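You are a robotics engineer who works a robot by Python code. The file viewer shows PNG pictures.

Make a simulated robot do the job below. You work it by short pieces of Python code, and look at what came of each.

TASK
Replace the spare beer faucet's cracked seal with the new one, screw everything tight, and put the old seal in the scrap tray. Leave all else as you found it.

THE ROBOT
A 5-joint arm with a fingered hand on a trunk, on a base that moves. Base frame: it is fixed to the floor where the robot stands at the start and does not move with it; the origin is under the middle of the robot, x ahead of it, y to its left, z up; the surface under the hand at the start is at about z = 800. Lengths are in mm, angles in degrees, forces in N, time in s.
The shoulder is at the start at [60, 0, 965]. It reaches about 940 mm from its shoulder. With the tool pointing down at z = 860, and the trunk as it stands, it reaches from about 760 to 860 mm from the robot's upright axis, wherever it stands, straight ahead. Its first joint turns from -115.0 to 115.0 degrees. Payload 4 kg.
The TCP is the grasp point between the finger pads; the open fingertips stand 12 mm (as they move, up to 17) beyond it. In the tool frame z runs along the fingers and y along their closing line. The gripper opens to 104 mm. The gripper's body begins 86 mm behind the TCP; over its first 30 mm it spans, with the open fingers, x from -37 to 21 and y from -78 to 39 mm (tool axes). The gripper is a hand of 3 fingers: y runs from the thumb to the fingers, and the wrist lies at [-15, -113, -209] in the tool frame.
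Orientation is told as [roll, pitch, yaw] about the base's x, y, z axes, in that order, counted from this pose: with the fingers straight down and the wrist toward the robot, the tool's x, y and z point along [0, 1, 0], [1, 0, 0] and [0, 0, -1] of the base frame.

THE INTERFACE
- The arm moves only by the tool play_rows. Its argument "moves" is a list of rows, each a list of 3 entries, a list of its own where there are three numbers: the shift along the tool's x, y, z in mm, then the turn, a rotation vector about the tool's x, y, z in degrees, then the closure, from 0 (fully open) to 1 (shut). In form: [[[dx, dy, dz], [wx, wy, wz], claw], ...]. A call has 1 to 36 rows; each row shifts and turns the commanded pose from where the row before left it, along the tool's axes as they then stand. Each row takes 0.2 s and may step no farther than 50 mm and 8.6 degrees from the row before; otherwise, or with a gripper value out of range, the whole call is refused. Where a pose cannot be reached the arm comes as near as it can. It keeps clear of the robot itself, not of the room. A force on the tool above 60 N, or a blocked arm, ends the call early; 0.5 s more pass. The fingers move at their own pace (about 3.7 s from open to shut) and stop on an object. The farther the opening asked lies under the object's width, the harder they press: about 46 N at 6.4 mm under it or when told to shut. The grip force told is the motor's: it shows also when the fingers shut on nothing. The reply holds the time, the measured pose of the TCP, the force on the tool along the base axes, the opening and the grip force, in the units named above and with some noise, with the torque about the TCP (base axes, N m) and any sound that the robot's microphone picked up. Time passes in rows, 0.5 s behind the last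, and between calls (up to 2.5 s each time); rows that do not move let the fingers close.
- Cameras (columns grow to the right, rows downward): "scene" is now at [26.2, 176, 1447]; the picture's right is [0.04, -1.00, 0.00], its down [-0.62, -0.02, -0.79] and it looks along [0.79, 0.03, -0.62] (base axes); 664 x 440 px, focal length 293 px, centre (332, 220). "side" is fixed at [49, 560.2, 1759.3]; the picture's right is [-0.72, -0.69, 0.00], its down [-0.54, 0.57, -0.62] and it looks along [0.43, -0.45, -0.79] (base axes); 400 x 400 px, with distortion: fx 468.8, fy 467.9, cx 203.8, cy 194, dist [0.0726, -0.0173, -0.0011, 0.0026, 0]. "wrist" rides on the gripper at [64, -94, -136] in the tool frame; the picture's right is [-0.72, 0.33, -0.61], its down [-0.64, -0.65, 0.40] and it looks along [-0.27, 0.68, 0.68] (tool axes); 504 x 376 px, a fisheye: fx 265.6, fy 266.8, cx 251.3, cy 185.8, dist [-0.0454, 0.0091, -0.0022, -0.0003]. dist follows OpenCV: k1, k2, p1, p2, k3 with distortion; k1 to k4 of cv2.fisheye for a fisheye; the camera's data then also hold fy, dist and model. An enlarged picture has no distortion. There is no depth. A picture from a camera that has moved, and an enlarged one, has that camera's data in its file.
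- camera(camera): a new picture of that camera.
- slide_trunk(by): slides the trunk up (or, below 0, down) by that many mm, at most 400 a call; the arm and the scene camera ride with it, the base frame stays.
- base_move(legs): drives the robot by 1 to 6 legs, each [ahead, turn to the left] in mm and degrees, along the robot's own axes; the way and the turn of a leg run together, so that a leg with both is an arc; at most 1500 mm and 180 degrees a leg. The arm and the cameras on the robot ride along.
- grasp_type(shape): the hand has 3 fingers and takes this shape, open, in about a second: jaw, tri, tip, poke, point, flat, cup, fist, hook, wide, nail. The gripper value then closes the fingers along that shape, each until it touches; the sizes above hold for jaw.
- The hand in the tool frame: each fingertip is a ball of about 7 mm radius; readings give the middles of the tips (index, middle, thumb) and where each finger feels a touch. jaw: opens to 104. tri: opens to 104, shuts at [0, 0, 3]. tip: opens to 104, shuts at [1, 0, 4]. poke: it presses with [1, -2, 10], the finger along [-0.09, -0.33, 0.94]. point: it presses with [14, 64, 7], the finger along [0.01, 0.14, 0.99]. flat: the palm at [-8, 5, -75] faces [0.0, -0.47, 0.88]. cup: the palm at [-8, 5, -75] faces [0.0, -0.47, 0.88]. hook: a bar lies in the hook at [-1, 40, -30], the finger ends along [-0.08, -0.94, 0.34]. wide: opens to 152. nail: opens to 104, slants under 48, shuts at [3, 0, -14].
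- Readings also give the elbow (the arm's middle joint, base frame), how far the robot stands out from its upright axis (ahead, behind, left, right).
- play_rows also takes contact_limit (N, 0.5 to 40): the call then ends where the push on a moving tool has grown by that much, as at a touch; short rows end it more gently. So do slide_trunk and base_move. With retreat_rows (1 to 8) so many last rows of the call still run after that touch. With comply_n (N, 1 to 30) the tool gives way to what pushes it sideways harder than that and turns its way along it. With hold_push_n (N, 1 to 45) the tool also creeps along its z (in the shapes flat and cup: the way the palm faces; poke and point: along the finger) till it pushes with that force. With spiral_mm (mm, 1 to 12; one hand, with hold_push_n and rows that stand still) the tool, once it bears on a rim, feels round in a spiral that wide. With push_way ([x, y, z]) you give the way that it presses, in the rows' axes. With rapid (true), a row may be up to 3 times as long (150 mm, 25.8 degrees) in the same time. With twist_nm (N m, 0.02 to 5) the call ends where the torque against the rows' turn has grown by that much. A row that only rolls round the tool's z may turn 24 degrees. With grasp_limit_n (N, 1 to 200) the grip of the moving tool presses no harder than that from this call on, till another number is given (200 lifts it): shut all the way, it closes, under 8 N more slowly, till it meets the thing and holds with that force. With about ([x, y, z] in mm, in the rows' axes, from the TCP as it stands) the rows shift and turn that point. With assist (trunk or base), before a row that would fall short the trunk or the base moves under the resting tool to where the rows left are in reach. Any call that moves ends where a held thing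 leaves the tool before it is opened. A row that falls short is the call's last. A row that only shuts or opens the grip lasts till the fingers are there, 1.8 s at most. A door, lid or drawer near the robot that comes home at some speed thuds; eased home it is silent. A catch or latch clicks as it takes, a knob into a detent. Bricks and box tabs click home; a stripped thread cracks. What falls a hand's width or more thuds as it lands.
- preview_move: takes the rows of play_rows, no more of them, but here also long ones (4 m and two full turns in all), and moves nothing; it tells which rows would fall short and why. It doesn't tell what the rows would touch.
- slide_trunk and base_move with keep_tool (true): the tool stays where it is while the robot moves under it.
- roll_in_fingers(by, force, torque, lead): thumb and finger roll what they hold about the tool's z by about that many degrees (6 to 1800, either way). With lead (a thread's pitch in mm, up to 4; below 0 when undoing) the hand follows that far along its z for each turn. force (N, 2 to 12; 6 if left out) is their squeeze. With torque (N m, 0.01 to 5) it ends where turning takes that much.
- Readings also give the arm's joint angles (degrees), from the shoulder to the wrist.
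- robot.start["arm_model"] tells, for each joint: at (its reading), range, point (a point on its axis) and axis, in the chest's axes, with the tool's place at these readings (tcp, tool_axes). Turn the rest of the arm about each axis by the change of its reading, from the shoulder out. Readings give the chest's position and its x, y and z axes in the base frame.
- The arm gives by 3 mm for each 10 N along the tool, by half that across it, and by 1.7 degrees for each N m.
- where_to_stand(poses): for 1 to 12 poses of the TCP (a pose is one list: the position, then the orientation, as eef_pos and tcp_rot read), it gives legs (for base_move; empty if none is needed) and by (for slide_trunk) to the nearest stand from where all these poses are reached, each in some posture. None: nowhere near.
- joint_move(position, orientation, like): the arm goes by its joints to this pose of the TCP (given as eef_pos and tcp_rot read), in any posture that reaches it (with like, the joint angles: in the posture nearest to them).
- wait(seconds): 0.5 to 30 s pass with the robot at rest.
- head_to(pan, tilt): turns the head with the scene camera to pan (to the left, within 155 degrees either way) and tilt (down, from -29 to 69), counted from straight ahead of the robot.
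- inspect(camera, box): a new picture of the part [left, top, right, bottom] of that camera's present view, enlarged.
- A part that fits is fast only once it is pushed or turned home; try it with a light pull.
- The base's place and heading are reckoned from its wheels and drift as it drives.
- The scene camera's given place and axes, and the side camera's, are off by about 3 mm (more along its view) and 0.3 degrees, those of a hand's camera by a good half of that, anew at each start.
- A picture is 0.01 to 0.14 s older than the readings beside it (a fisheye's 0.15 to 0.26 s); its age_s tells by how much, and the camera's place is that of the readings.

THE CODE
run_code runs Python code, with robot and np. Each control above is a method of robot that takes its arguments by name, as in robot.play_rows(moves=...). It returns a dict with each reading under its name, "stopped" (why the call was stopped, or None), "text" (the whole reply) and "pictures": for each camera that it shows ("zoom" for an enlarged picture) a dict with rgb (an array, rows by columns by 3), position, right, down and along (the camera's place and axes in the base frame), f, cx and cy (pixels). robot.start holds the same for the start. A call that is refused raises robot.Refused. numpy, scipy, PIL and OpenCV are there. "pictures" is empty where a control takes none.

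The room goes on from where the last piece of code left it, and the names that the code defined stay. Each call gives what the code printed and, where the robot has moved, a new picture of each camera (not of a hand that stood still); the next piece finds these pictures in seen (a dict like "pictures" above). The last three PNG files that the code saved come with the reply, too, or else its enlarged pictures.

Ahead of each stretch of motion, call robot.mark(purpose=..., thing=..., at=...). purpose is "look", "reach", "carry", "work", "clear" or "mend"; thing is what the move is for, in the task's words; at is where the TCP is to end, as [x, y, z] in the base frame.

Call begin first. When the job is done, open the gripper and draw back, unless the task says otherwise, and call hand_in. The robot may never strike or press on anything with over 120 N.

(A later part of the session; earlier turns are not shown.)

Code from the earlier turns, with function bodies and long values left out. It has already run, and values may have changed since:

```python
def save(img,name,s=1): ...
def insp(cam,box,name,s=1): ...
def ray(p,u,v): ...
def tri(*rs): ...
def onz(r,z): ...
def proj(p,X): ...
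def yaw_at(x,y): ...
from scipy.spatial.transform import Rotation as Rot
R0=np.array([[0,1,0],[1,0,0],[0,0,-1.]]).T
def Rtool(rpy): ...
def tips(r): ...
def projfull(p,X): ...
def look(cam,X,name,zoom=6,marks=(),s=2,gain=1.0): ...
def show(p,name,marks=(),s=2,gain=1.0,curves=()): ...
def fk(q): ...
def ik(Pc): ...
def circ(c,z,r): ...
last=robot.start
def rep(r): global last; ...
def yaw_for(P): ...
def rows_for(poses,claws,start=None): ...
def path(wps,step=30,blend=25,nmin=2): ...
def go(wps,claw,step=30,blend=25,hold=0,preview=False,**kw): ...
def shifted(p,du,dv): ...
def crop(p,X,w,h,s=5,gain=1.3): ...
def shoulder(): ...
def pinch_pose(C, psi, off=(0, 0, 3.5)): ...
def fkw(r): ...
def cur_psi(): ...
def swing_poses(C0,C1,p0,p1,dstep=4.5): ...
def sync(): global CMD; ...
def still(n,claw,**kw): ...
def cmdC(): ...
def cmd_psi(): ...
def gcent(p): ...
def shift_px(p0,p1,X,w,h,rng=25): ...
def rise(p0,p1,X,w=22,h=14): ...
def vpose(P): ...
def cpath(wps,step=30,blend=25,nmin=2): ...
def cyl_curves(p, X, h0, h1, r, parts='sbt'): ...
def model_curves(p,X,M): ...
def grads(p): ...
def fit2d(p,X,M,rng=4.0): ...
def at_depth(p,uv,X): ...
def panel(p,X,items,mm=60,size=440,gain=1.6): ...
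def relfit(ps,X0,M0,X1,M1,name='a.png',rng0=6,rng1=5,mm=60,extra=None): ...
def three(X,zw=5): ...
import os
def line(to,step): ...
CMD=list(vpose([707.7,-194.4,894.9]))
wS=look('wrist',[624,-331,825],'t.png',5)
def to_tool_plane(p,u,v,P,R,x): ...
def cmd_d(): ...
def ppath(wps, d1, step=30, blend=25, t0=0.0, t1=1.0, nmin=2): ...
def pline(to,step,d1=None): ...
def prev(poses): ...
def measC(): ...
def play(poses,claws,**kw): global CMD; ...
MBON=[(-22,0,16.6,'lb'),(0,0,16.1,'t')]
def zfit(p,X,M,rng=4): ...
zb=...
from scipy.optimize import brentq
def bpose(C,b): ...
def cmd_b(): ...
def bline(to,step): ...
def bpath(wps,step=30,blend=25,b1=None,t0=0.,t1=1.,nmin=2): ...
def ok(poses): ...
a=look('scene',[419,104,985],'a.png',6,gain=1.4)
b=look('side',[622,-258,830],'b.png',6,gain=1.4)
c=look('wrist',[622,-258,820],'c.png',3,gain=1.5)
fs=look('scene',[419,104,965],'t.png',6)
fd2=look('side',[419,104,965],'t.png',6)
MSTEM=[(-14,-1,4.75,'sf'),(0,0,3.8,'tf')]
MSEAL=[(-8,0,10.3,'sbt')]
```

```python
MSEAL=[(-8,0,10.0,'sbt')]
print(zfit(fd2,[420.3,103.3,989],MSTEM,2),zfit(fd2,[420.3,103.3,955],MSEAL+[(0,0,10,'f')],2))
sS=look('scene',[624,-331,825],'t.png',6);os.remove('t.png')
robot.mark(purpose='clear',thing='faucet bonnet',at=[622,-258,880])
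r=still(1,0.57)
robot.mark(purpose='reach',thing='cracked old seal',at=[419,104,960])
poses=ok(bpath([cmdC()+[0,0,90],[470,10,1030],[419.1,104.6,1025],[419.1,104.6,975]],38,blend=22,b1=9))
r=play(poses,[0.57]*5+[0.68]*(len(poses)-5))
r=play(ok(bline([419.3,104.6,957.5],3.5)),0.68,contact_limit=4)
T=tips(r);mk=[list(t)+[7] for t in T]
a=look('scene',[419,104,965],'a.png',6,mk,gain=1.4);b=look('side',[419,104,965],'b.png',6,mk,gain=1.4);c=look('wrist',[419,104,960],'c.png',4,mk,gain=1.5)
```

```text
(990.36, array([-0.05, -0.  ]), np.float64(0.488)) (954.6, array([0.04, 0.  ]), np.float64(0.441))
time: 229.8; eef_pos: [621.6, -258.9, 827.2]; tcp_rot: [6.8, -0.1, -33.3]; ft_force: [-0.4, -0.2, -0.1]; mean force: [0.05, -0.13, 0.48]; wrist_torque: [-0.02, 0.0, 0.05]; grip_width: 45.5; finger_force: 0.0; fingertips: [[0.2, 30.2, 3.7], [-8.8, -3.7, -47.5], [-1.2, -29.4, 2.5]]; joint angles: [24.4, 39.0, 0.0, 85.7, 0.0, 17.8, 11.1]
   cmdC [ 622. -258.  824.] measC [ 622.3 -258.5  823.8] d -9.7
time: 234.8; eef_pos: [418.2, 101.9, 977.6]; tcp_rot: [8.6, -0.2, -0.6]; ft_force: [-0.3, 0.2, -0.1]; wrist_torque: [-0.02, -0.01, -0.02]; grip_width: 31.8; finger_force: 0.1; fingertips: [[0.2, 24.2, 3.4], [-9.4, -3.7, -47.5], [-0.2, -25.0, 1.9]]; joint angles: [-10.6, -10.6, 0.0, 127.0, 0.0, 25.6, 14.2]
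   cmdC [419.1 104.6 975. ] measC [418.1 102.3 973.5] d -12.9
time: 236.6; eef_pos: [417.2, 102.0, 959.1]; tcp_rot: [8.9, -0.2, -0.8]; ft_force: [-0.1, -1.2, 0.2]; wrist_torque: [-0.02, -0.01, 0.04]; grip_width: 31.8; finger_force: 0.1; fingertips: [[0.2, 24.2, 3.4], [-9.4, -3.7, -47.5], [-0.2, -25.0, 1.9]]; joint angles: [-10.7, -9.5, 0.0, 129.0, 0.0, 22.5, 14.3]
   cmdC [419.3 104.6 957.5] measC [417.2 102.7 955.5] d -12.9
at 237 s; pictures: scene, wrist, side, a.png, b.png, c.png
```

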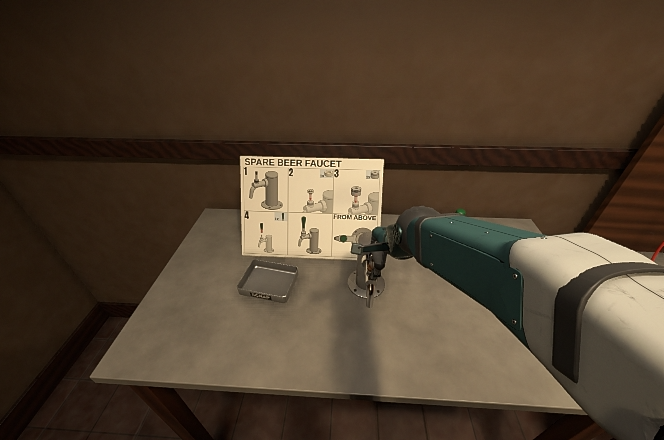

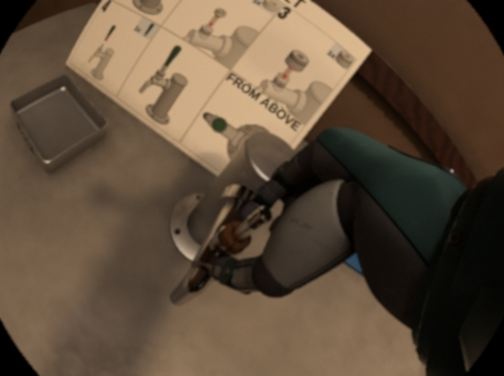

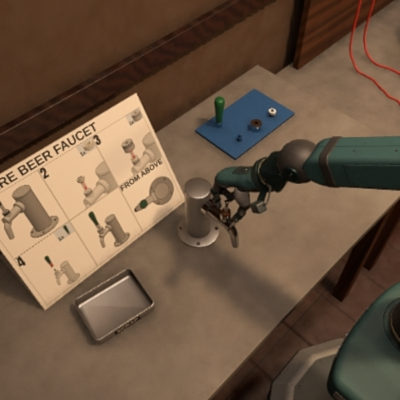

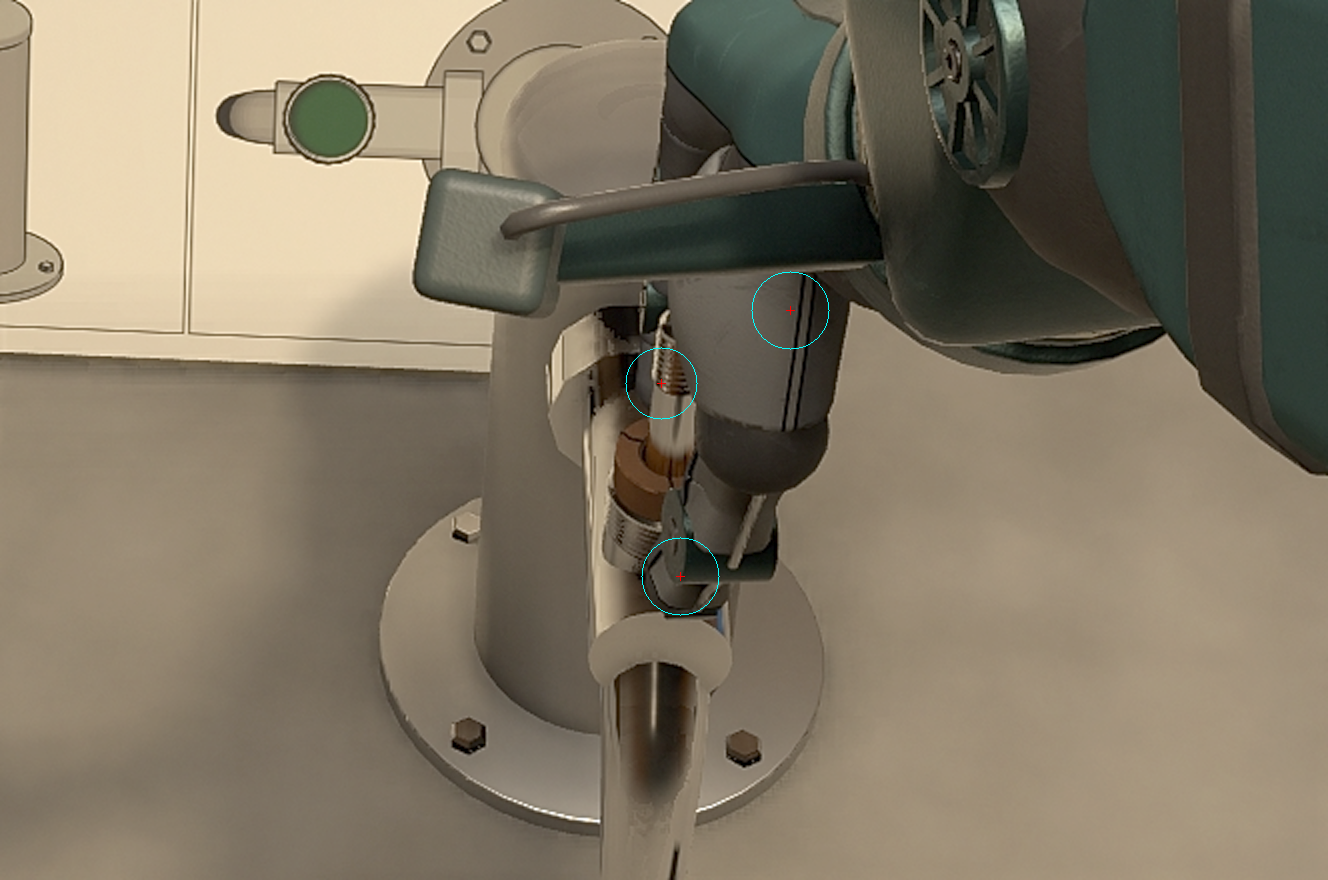

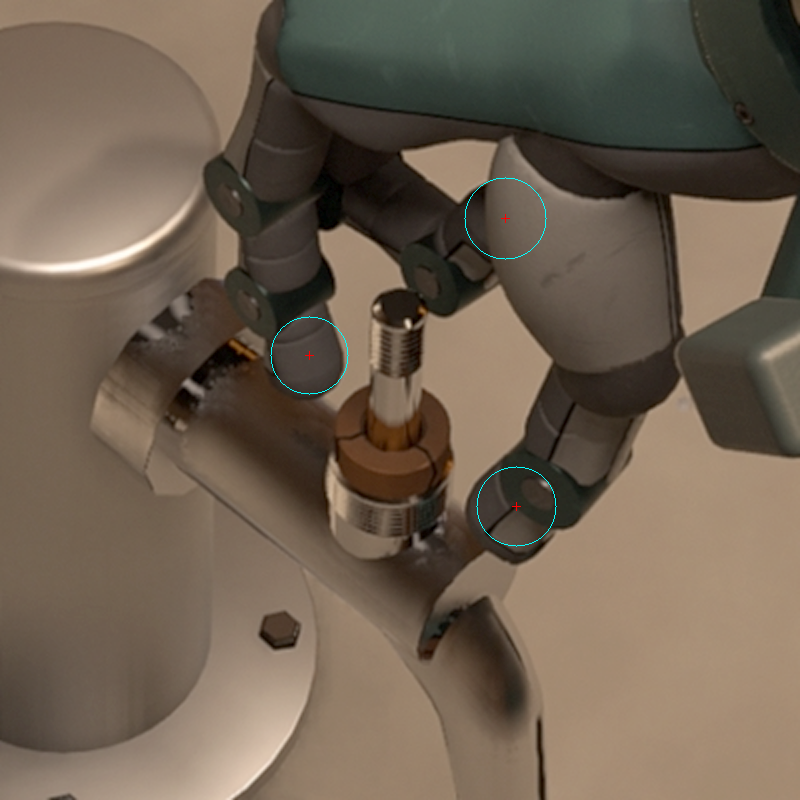

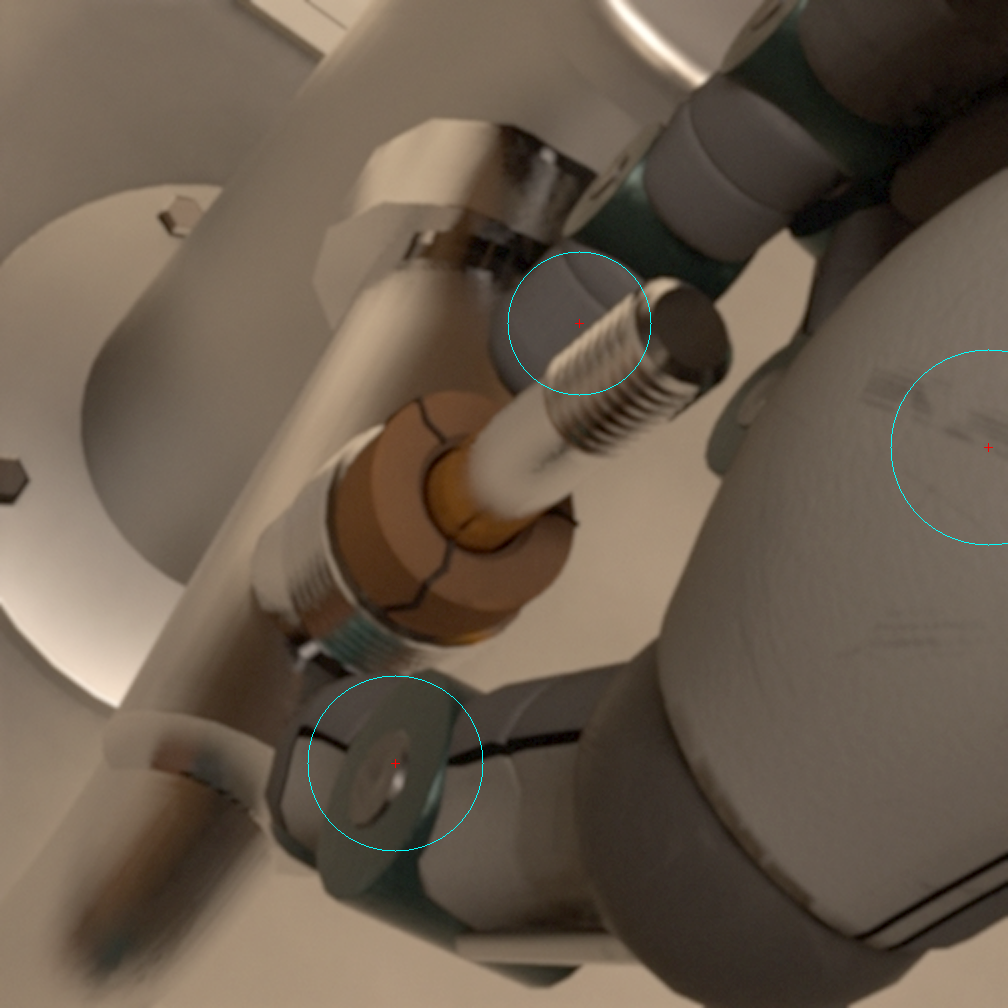

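```python
r=play(bline(cmdC()+[1.7,1.5,0.0],3),0.74,grasp_limit_n=6)
r=still(2,1.0,grasp_limit_n=6);SEAL_GRIP=(cmdC(),measC())
sg=three([419,104,960],4)
save(np.hstack([panel(p,[419,104,960],[],80)[:440] for p in sg]),'a.png')
robot.mark(purpose='carry',thing='cracked old seal',at=[492,372,818])
r=play(ok(bline(cmdC()+[-0.8,-0.3,52],4.5)),1.0,contact_limit=5)
b=look('side',[419,104,985],'b.png',6,gain=1.4);c=look('wrist',[419,104,990],'c.png',4,gain=1.5);os.remove('t.png')
```

```text
time: 237.2; eef_pos: [420.4, 104.7, 960.0]; tcp_rot: [9.0, -0.2, -0.7]; ft_force: [-0.4, 0.1, -0.4]; wrist_torque: [0.03, -0.02, -0.04]; grip_width: 28.9; finger_force: 0.1; fingertips: [[-0.2, 20.0, 4.1], [-9.2, -3.9, -47.9], [-0.1, -21.4, 1.4]]; joint angles: [-10.9, -9.0, 0.0, 128.3, 0.0, 22.6, 14.5]
   cmdC [421.  106.1 957.5] measC [420.4 105.2 956.8] d -12.9
time: 238.7; eef_pos: [420.2, 104.7, 959.9]; tcp_rot: [9.0, -0.2, -0.7]; ft_force: [0.1, -0.5, -0.6]; mean force: [-0.56, -0.07, 0.07]; wrist_torque: [-0.01, 0.0, 0.02]; grip_width: 15.2; finger_force: 6.6; fingertips: [[-0.4, 14.1, 3.7], [-9.1, -3.2, -53.2], [-0.2, -17.0, 2.9]]; touch: [[-0.5, 9.4, 4.4], None, [1.1, -11.0, 2.6]]; joint angles: [-10.9, -9.0, 0.0, 128.4, 0.0, 22.6, 14.5]
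   cmdC [421.  106.1 957.5] measC [420.1 105.1 956.3] d -12.9
time: 241.4; eef_pos: [419.3, 103.4, 1012.0]; tcp_rot: [8.9, -0.2, -0.8]; ft_force: [0.1, -0.1, -0.4]; wrist_torque: [0.02, 0.0, 0.04]; grip_width: 14.4; finger_force: 5.9; fingertips: [[-0.4, 14.1, 3.7], [-9.9, -2.1, -59.1], [0.5, -16.3, 3.5]]; touch: [[-0.4, 9.4, 3.9], None, [0.5, -11.2, 2.8]]; joint angles: [-10.8, -12.3, 0.0, 122.6, 0.0, 31.6, 14.4]
   cmdC [ 420.2  105.8 1009.5] measC [ 419.2  104.  1008.5] d -12.9
at 241 s; pictures: scene, wrist, side, a.png, b.png, c.png
```

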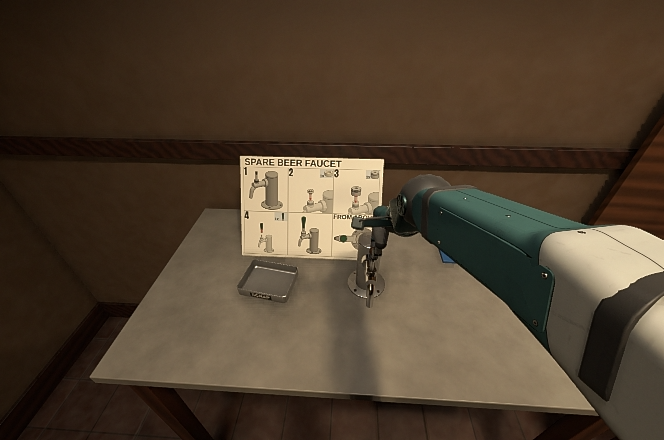

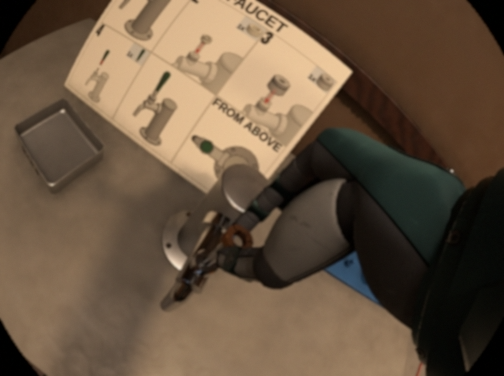

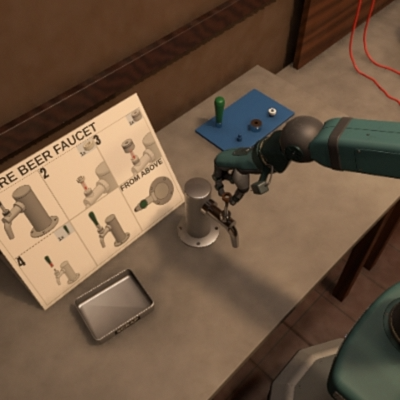

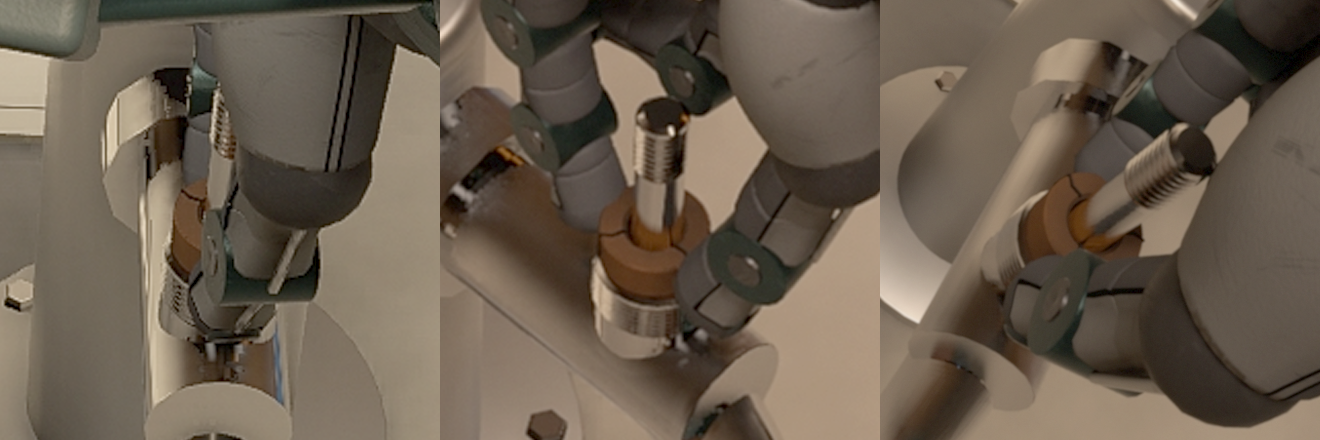

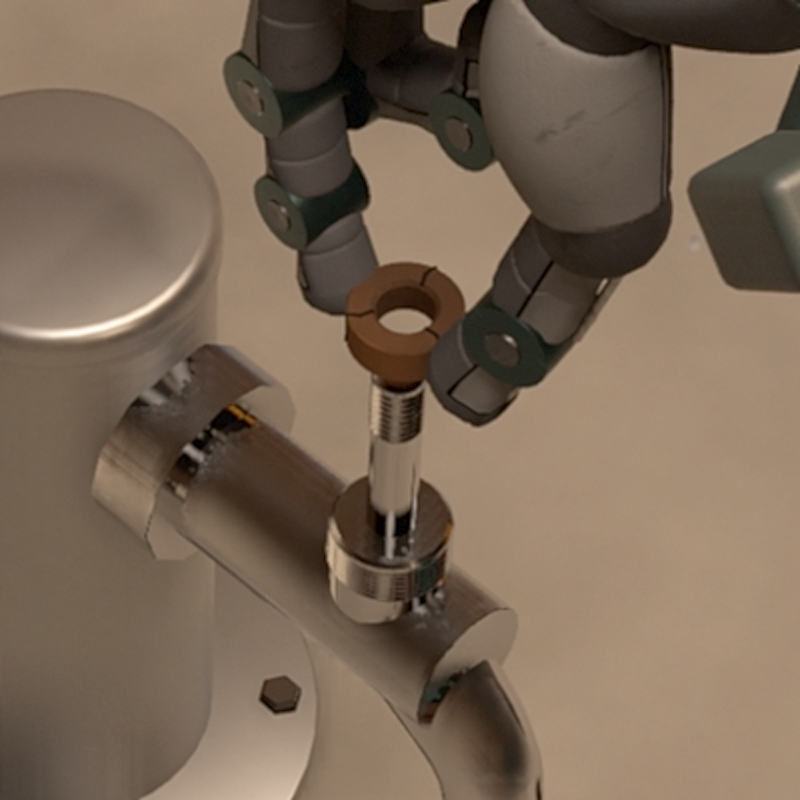

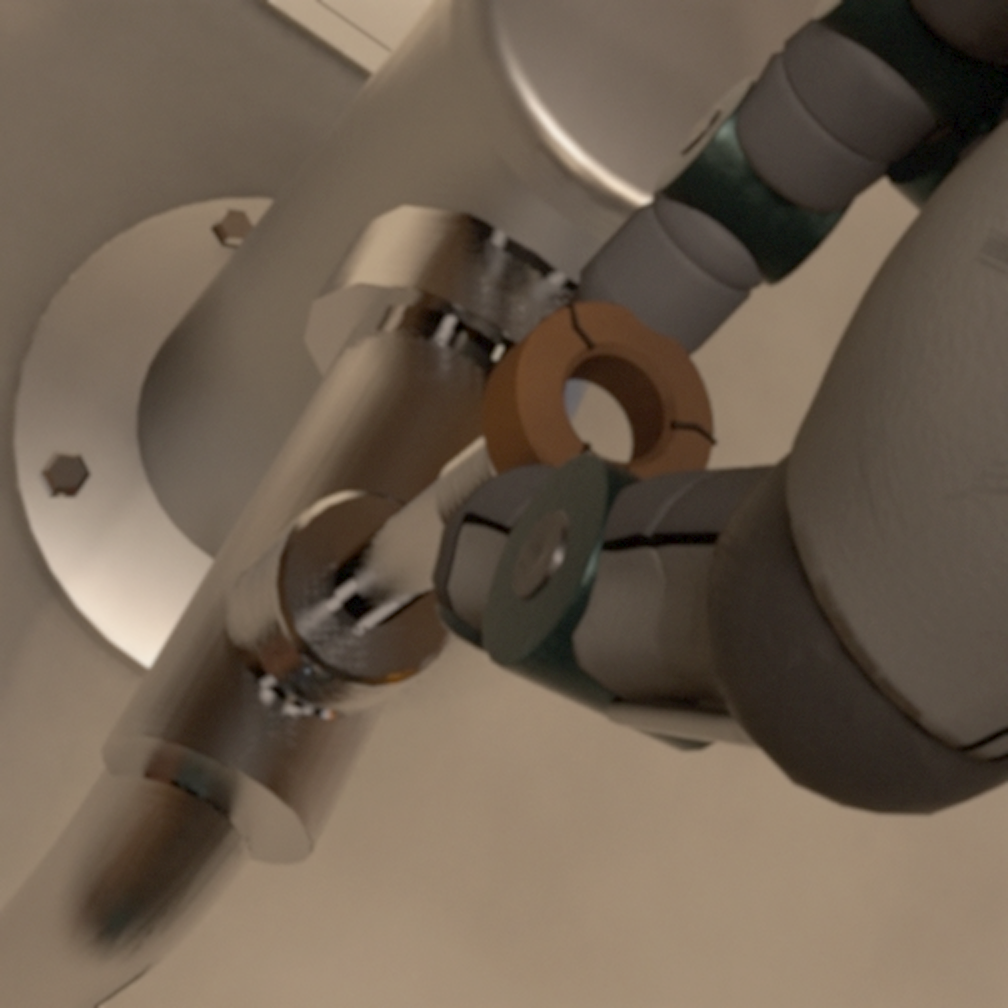

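```python
SEAL_LIFT=[b,c,cmdC(),measC()]
r=play(ok(bpath([cmdC()+[6,45,10],[485,372,910],[485,372,822]],38,blend=25)),1.0)
r=play(ok(bline(cmdC()+[0,0,-16],2.5)),1.0,contact_limit=2.5)
a=look('scene',[485,372,820],'a.png',5,gain=1.4);b=look('side',[485,372,820],'b.png',4,gain=1.4)
fs3=look('scene',[419,104,975],'t.png',6);fd3=look('side',[419,104,975],'t.png',6)
sS=look('scene',[624,-310,825],'t.png',6);dS=look('side',[624,-310,825],'t.png',6);os.remove('t.png')
save(np.hstack([panel(p,[626,-333,825],[],80)[:440] for p in (sS,dS,wS)]),'c.png')
```

```text
time: 244.8; eef_pos: [482.9, 371.0, 825.2]; tcp_rot: [8.8, 0.1, 23.8]; ft_force: [-0.4, 0.2, -0.3]; wrist_torque: [0.01, -0.03, 0.01]; grip_width: 14.3; finger_force: 6.3; fingertips: [[-0.4, 14.1, 3.7], [-9.9, -2.1, -59.1], [-0.1, -16.0, 2.6]]; touch: [[-1.1, 9.1, 4.1], None, [-0.7, -10.8, 3.3]]; joint angles: [-35.4, 29.6, 0.0, 102.8, 0.0, 9.8, 14.5]
   cmdC [485. 372. 822.] measC [482.1 371.4 821.5] d -12.6
stopped: stopped in row 6: the force on the tool changed by as much as was asked; the commanded pose now lies on the row's line, as far along as the tool got; time: 246.5; eef_pos: [483.9, 371.4, 816.2]; tcp_rot: [8.8, 0.2, 23.8]; ft_force: [-1.2, -0.7, 0.6]; wrist_torque: [-0.02, -0.01, 0.0]; grip_width: 14.3; finger_force: 6.2; fingertips: [[-0.4, 14.1, 3.7], [-9.9, -2.1, -59.1], [-0.3, -17.1, 2.6]]; touch: [[-1.3, 8.7, 4.3], None, [0.0, -11.7, 4.4]]; joint angles: [-35.3, 30.6, 0.0, 102.7, 0.0, 8.9, 14.5]; stopped in row 6: the force on the tool changed by as much as was asked; the commanded pose now lies on the row's line, as far along as the tool got
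   cmdC [485.  372.  812.9] measC [483.4 371.6 813. ] d -12.6
at 246 s; pictures: scene, wrist, side, a.png, b.png, c.png
```

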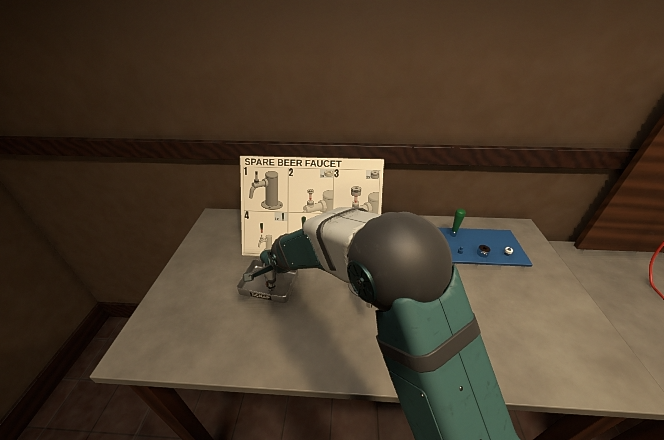

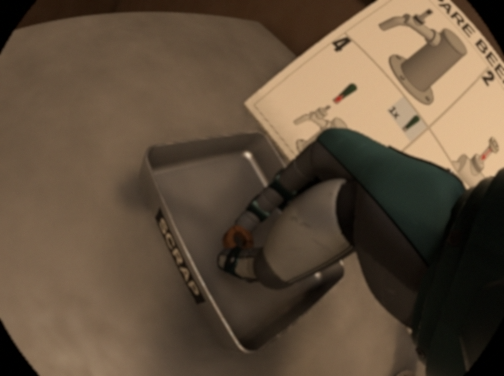

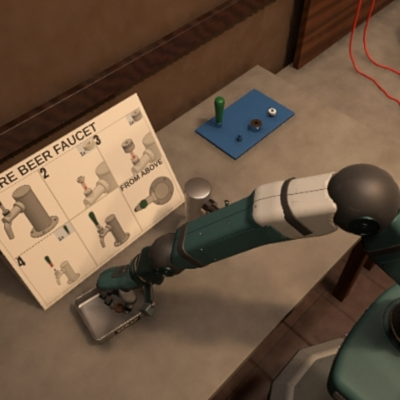

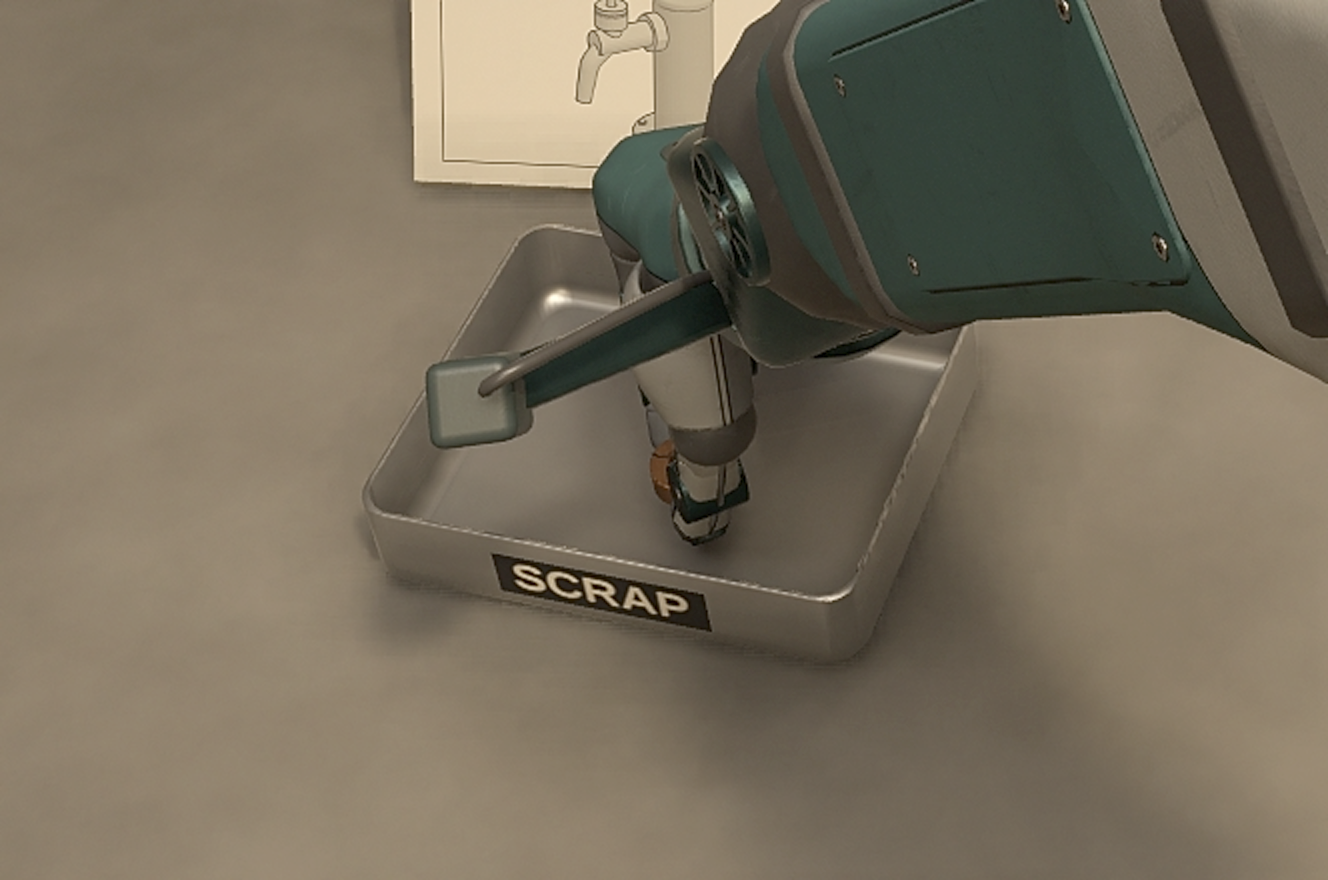

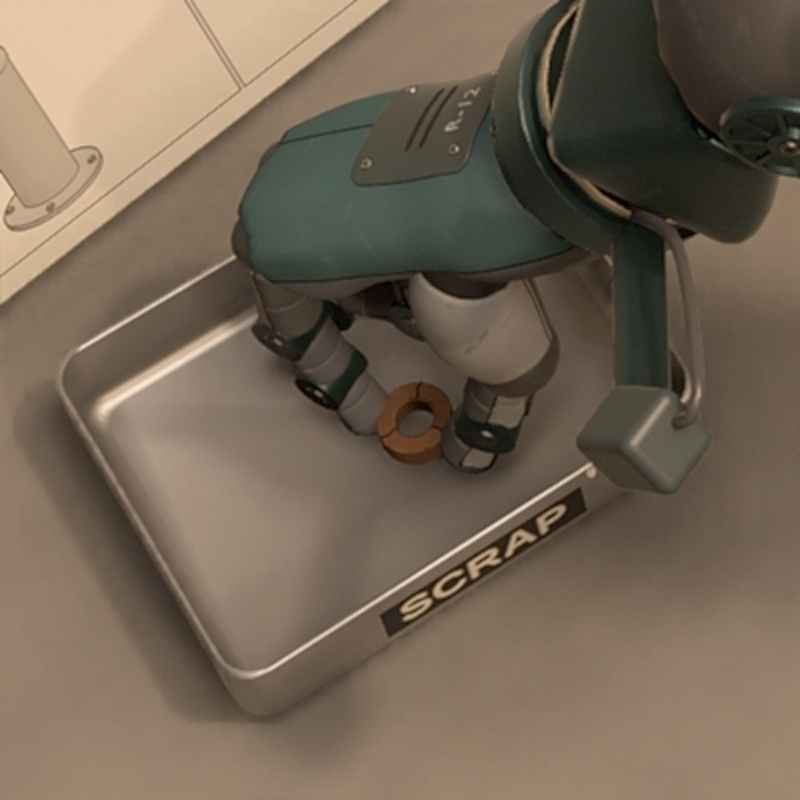

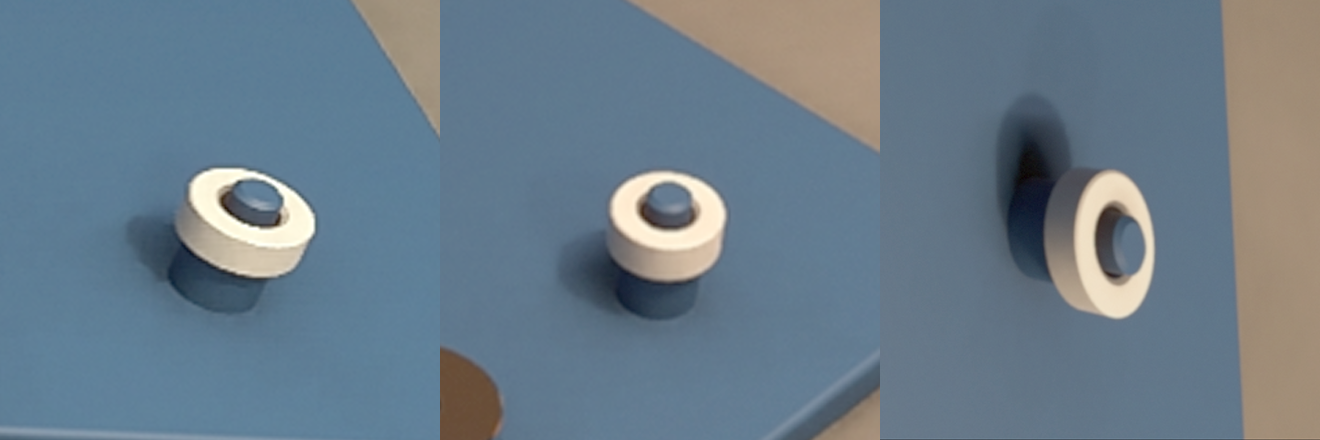

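```python
print(last['chest position'])
MBON2=[(-22,-1,16.6,'sb'),(0,0,16.1,'tf'),(0,0,5.4,'tf')]
MSEAL=[(-8,0,10.0,'sbtf')]
o=relfit([sS,dS],np.array([625,-262,828]),MBON2,[627.5,-337,825],MSEAL,mm=130,rng0=6,rng1=4)
for p in (sS,dS):
    u0=fit2d(p,o[0],MBON2,4)[0];u1=fit2d(p,o[0]+o[1],MSEAL,4)[0]
    print(onz(ray(p,*u1),826)-onz(ray(p,*u0),828))
print(onz(ray(wS,*fit2d(wS,[624,-331,829],MSEAL,6)[0]),829.5))
```

```text
[-59.9, -0.0, 964.3]
ref [ 626.9 -263.3  828.7] [1.7, 1.7] [np.float64(0.524), np.float64(0.457)]
rel [  0.7 -74.8  -3.4] [0.0, 0.0] [np.float64(0.69), np.float64(0.648)]
[ -0.7 -73.9  -2. ]
[ -0.1 -73.4  -2. ]
[ 623.2 -331.9  829.5]
at 246 s; pictures: a.png
```

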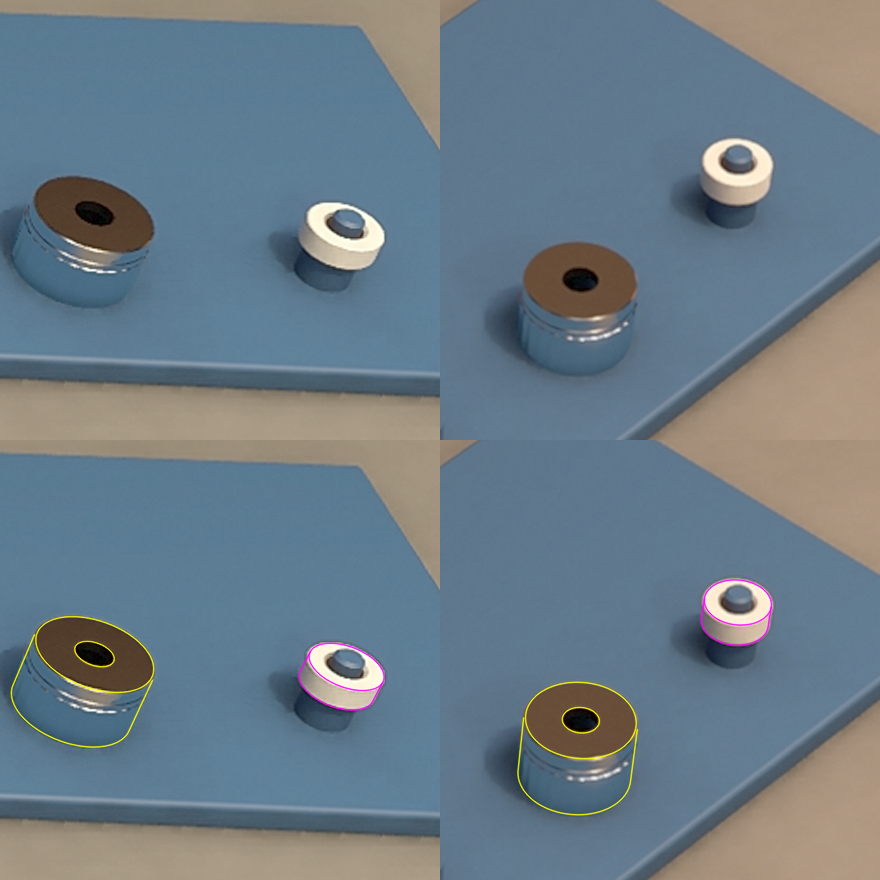

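```python
robot.mark(purpose='clear',thing='cracked old seal',at=[485,372,880])
r=still(1,0.66)
robot.mark(purpose='reach',thing='new seal',at=[622.5,-332.3,830])
NS=np.array([622.8,-332.2])
poses=ok(bpath([cmdC()+[0,0,90],[490,215,1025],[540,-30,1025],[*NS,905],[*NS,843]],44,blend=35))
print(len(poses))
r=play(poses,0.66)
T=tips(r);mk=[list(t)+[7] for t in T]
a=look('scene',[*NS,835],'a.png',6,mk,gain=1.4);b=look('side',[*NS,835],'b.png',6,mk,gain=1.4);c=look('wrist',[*NS,832],'c.png',4,mk,gain=1.5)
```

```text
time: 248.6; eef_pos: [483.3, 371.4, 816.6]; tcp_rot: [8.8, 0.2, 23.8]; ft_force: [-0.9, 0.4, 2.3]; mean force: [-0.17, -0.23, 0.7]; wrist_torque: [-0.02, 0.07, -0.05]; grip_width: 33.6; finger_force: 0.0; fingertips: [[0.3, 25.3, 3.6], [-9.2, -4.2, -46.7], [0.3, -24.2, 2.7]]; touch: [None, None, [-6.3, -27.0, 11.8]]; joint angles: [-35.3, 30.8, 0.0, 102.5, 0.0, 9.0, 14.5]
   cmdC [485.  372.  812.9] measC [483.3 371.7 812.9] d -12.6
32
time: 255.4; eef_pos: [623.2, -331.1, 845.1]; tcp_rot: [9.0, 0.0, -41.7]; ft_force: [-0.1, -0.3, 0.0]; wrist_torque: [0.02, -0.02, 0.03]; grip_width: 33.7; finger_force: 0.1; fingertips: [[0.3, 25.3, 3.6], [-9.2, -4.2, -46.7], [-0.8, -26.6, 2.6]]; joint angles: [29.9, 42.5, 0.0, 76.6, 0.0, 22.9, 14.7]
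   cmdC [ 622.8 -332.2  843. ] measC [ 623.8 -331.   841.7] d -12.5
at 255 s; pictures: scene, wrist, side, a.png, b.png, c.png
```

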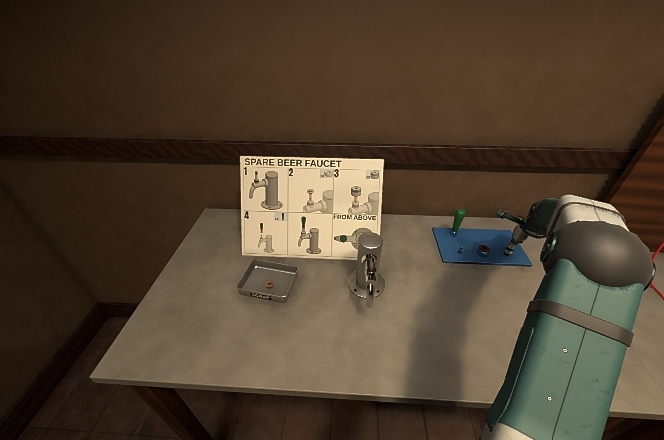

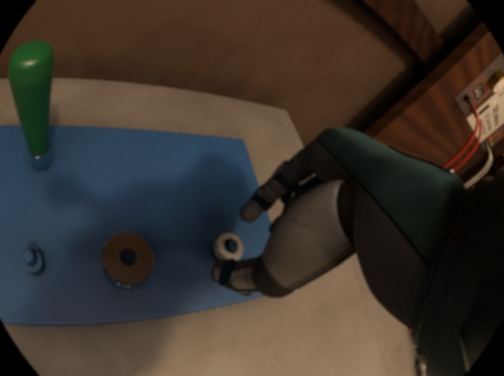

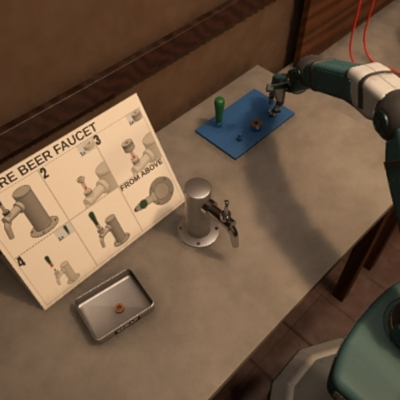

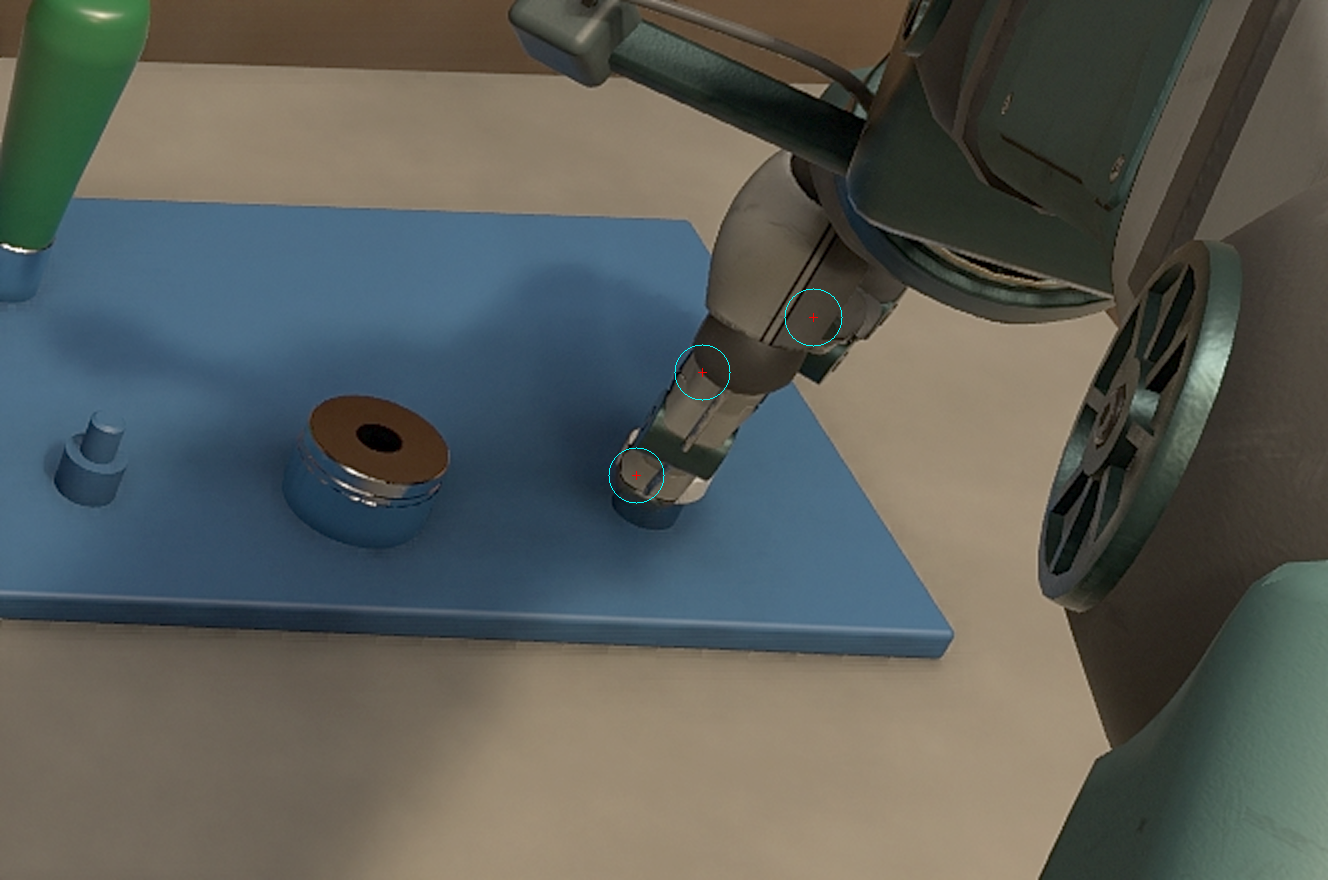

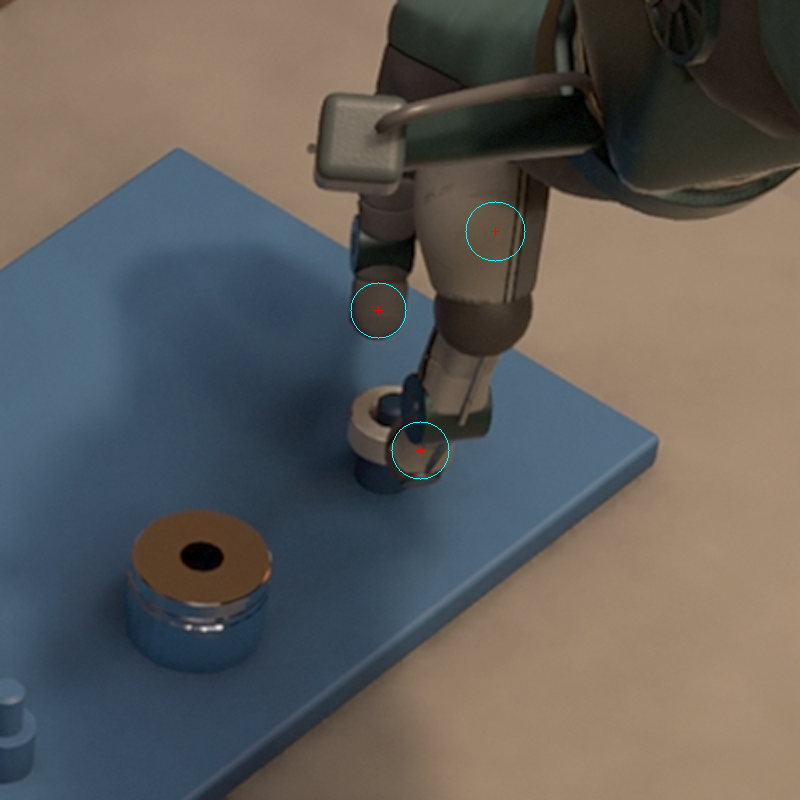

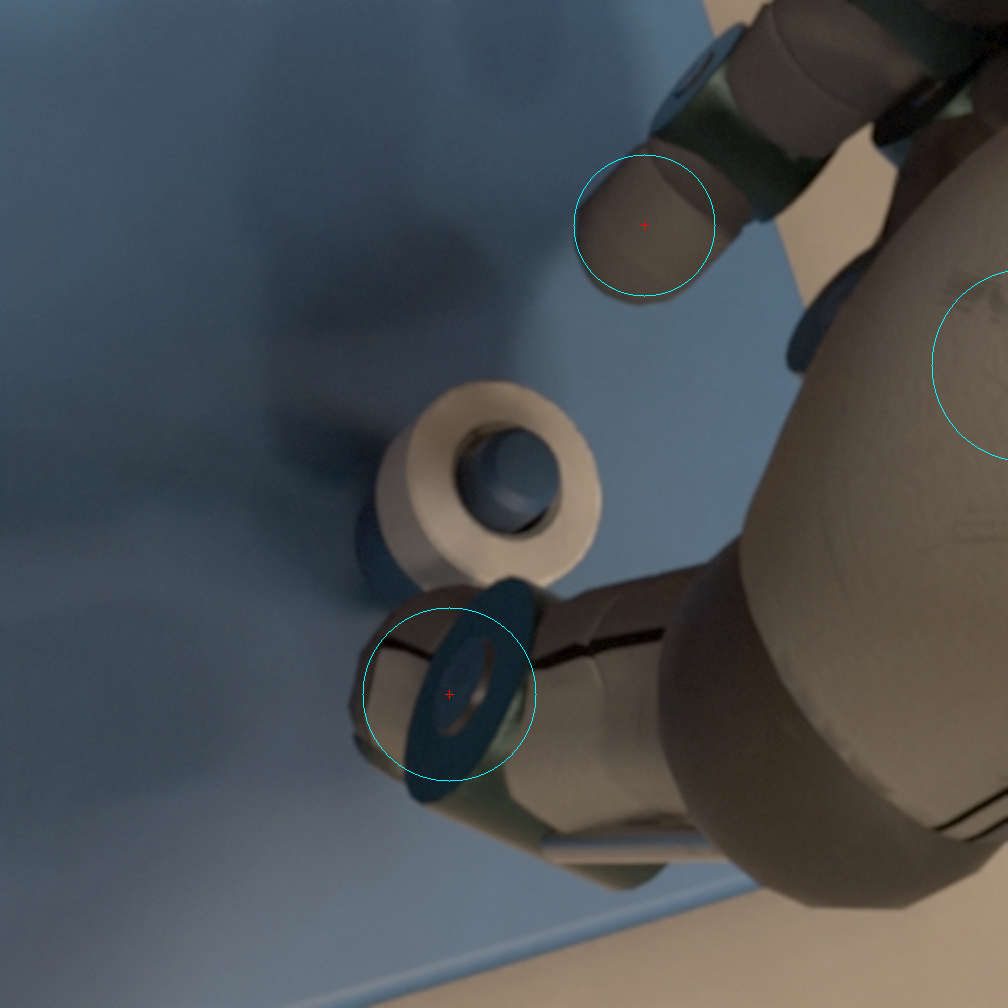

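```python
uc=fit2d(c,[*NS,829.5],MSEAL,4)[0];print(uc*2)
rc=ray(c,uc[0]+3,uc[1]-5)
ud=fit2d(dS,[627.5,-338,825.3],MSEAL,3)[0];rd=ray(dS,ud[0]-0.3,ud[1]-1)
uw=fit2d(wS,[624,-331,829],MSEAL,6)[0];rw=ray(wS,uw[0]+3,uw[1]-5)
print(onz(rc,829.5),onz(rd,829.5),onz(rw,829.5),tri(rc,rd),tri(rc,rw),tri(rc,rd,rw))
print(T, (T[0]+T[2])/2)
wBon=look('wrist',[622,-258,828],'t.png',4);wH=look('wrist',[708,-194,860],'t.png',2.5);os.remove('t.png')
```

```text
[507.26694413 481.64326845]
[ 623.6 -332.6  829.5] [ 624.4 -332.2  829.5] [ 624.1 -333.   829.5] (array([ 623.6, -331.7,  830.4]), [0.4, 0.4]) (array([ 623.9, -332.9,  829.3]), [0.3, 0.3]) (array([ 623.9, -332.3,  829.9]), [0.5, 0.4, 0.3])
[[ 642.66169193 -347.28861442  841.59125231]
 [ 609.15951581 -340.54509154  889.78584843]
 [ 603.08436102 -313.69114937  842.40686274]] [ 622.87302647 -330.4898819   841.99905753]
at 255 s; pictures: 287_zoom.png, 289_zoom.png
```

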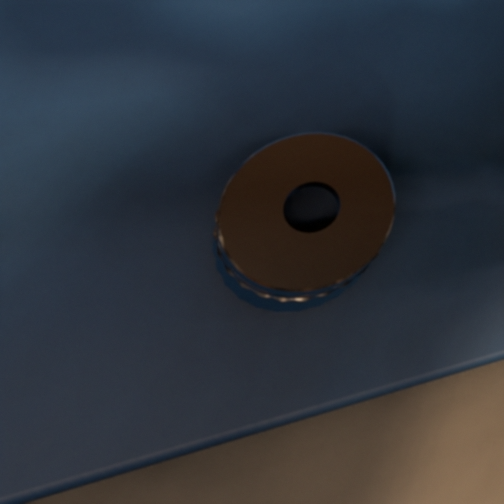

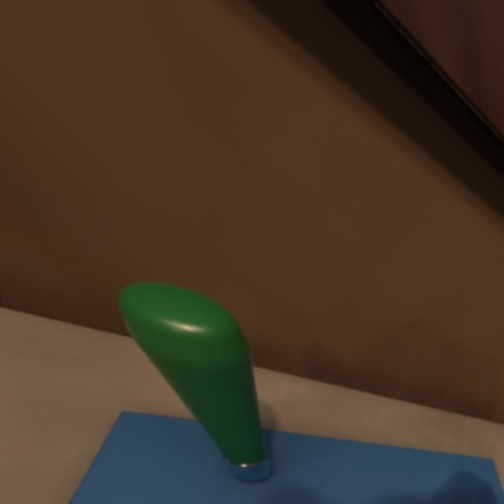

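```python
r=play(ok(bline([623.7,-333.6,828.2],3.5)),0.72,contact_limit=4,grasp_limit_n=7)
e=np.array([624.4,-332.9,827])-measC();print('err',e)
if np.abs(e).max()>1.1:
    r=play(bline(cmdC()+0.7*e,3),0.75)
r=still(2,1.0,grasp_limit_n=7);NS_GRIP=(cmdC(),measC())
sg2=three([624,-332.5,830],4)
robot.mark(purpose='carry',thing='new seal',at=[419,104,960])
r=play(ok(bline(cmdC()+[0,0,20],4.5)),1.0,contact_limit=5)
sg3=three([624,-332.5,845],4);os.remove('t.png')
save(np.vstack([np.hstack([panel(p,[624,-332.5,z],[],80)[:440] for p in s]) for s,z in ((sg2,830),(sg3,845))]),'a.png')
```

```text
time: 256.7; eef_pos: [621.8, -334.3, 830.9]; tcp_rot: [8.9, -0.1, -41.7]; ft_force: [-0.6, -0.3, -0.1]; wrist_torque: [0.0, 0.01, -0.03]; grip_width: 31.6; finger_force: 0.0; fingertips: [[0.5, 21.8, 4.0], [-9.2, -4.2, -46.7], [-0.1, -21.5, 3.6]]; joint angles: [30.1, 43.6, 0.0, 77.3, 0.0, 21.2, 14.6]
   cmdC [ 623.7 -333.6  828.2] measC [ 622.3 -333.5  826.9] d -12.5
err [2.1 0.6 0.1]
time: 257.4; eef_pos: [625.6, -333.7, 831.1]; tcp_rot: [9.0, 0.0, -41.7]; ft_force: [0.2, 0.1, -0.2]; wrist_torque: [-0.02, 0.03, 0.0]; grip_width: 29.6; finger_force: 5.6; fingertips: [[1.3, 19.5, 3.4], [-8.8, -3.6, -48.6], [0.0, -18.3, 2.3]]; joint angles: [29.9, 43.9, 0.0, 76.7, 0.0, 21.5, 14.7]
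   cmdC [ 625.2 -333.2  828.3] measC [ 625.6 -332.6  827.2] d -12.5
time: 259.1; eef_pos: [625.5, -333.5, 831.0]; tcp_rot: [9.0, 0.0, -41.7]; ft_force: [0.0, 0.9, -0.6]; mean force: [-0.39, 0.34, 0.1]; wrist_torque: [0.02, 0.02, 0.03]; grip_width: 19.7; finger_force: 6.4; fingertips: [[-0.1, 14.3, 2.2], [-9.8, -3.0, -54.9], [-0.1, -15.7, 3.4]]; touch: [[0.2, 8.6, 3.5], None, [-0.8, -9.5, 3.8]]; joint angles: [29.9, 43.9, 0.0, 76.8, 0.0, 21.4, 14.7]
   cmdC [ 625.2 -333.2  828.3] measC [ 625.5 -332.4  826.9] d -12.5
time: 260.6; eef_pos: [626.1, -334.7, 850.8]; tcp_rot: [9.0, -0.1, -41.7]; ft_force: [0.5, 0.3, 0.2]; wrist_torque: [0.0, -0.02, -0.04]; grip_width: 19.8; finger_force: 7.4; fingertips: [[0.2, 14.3, 3.2], [-8.9, -2.7, -59.0], [0.0, -15.9, 2.3]]; touch: [[-0.4, 10.2, 3.1], None, [-0.3, -10.0, 3.3]]; joint angles: [30.0, 42.5, 0.0, 75.4, 0.0, 24.1, 14.7]
   cmdC [ 625.2 -333.2  848.3] measC [ 626.3 -334.   848. ] d -12.5
at 261 s; pictures: scene, wrist, side, a.png
```

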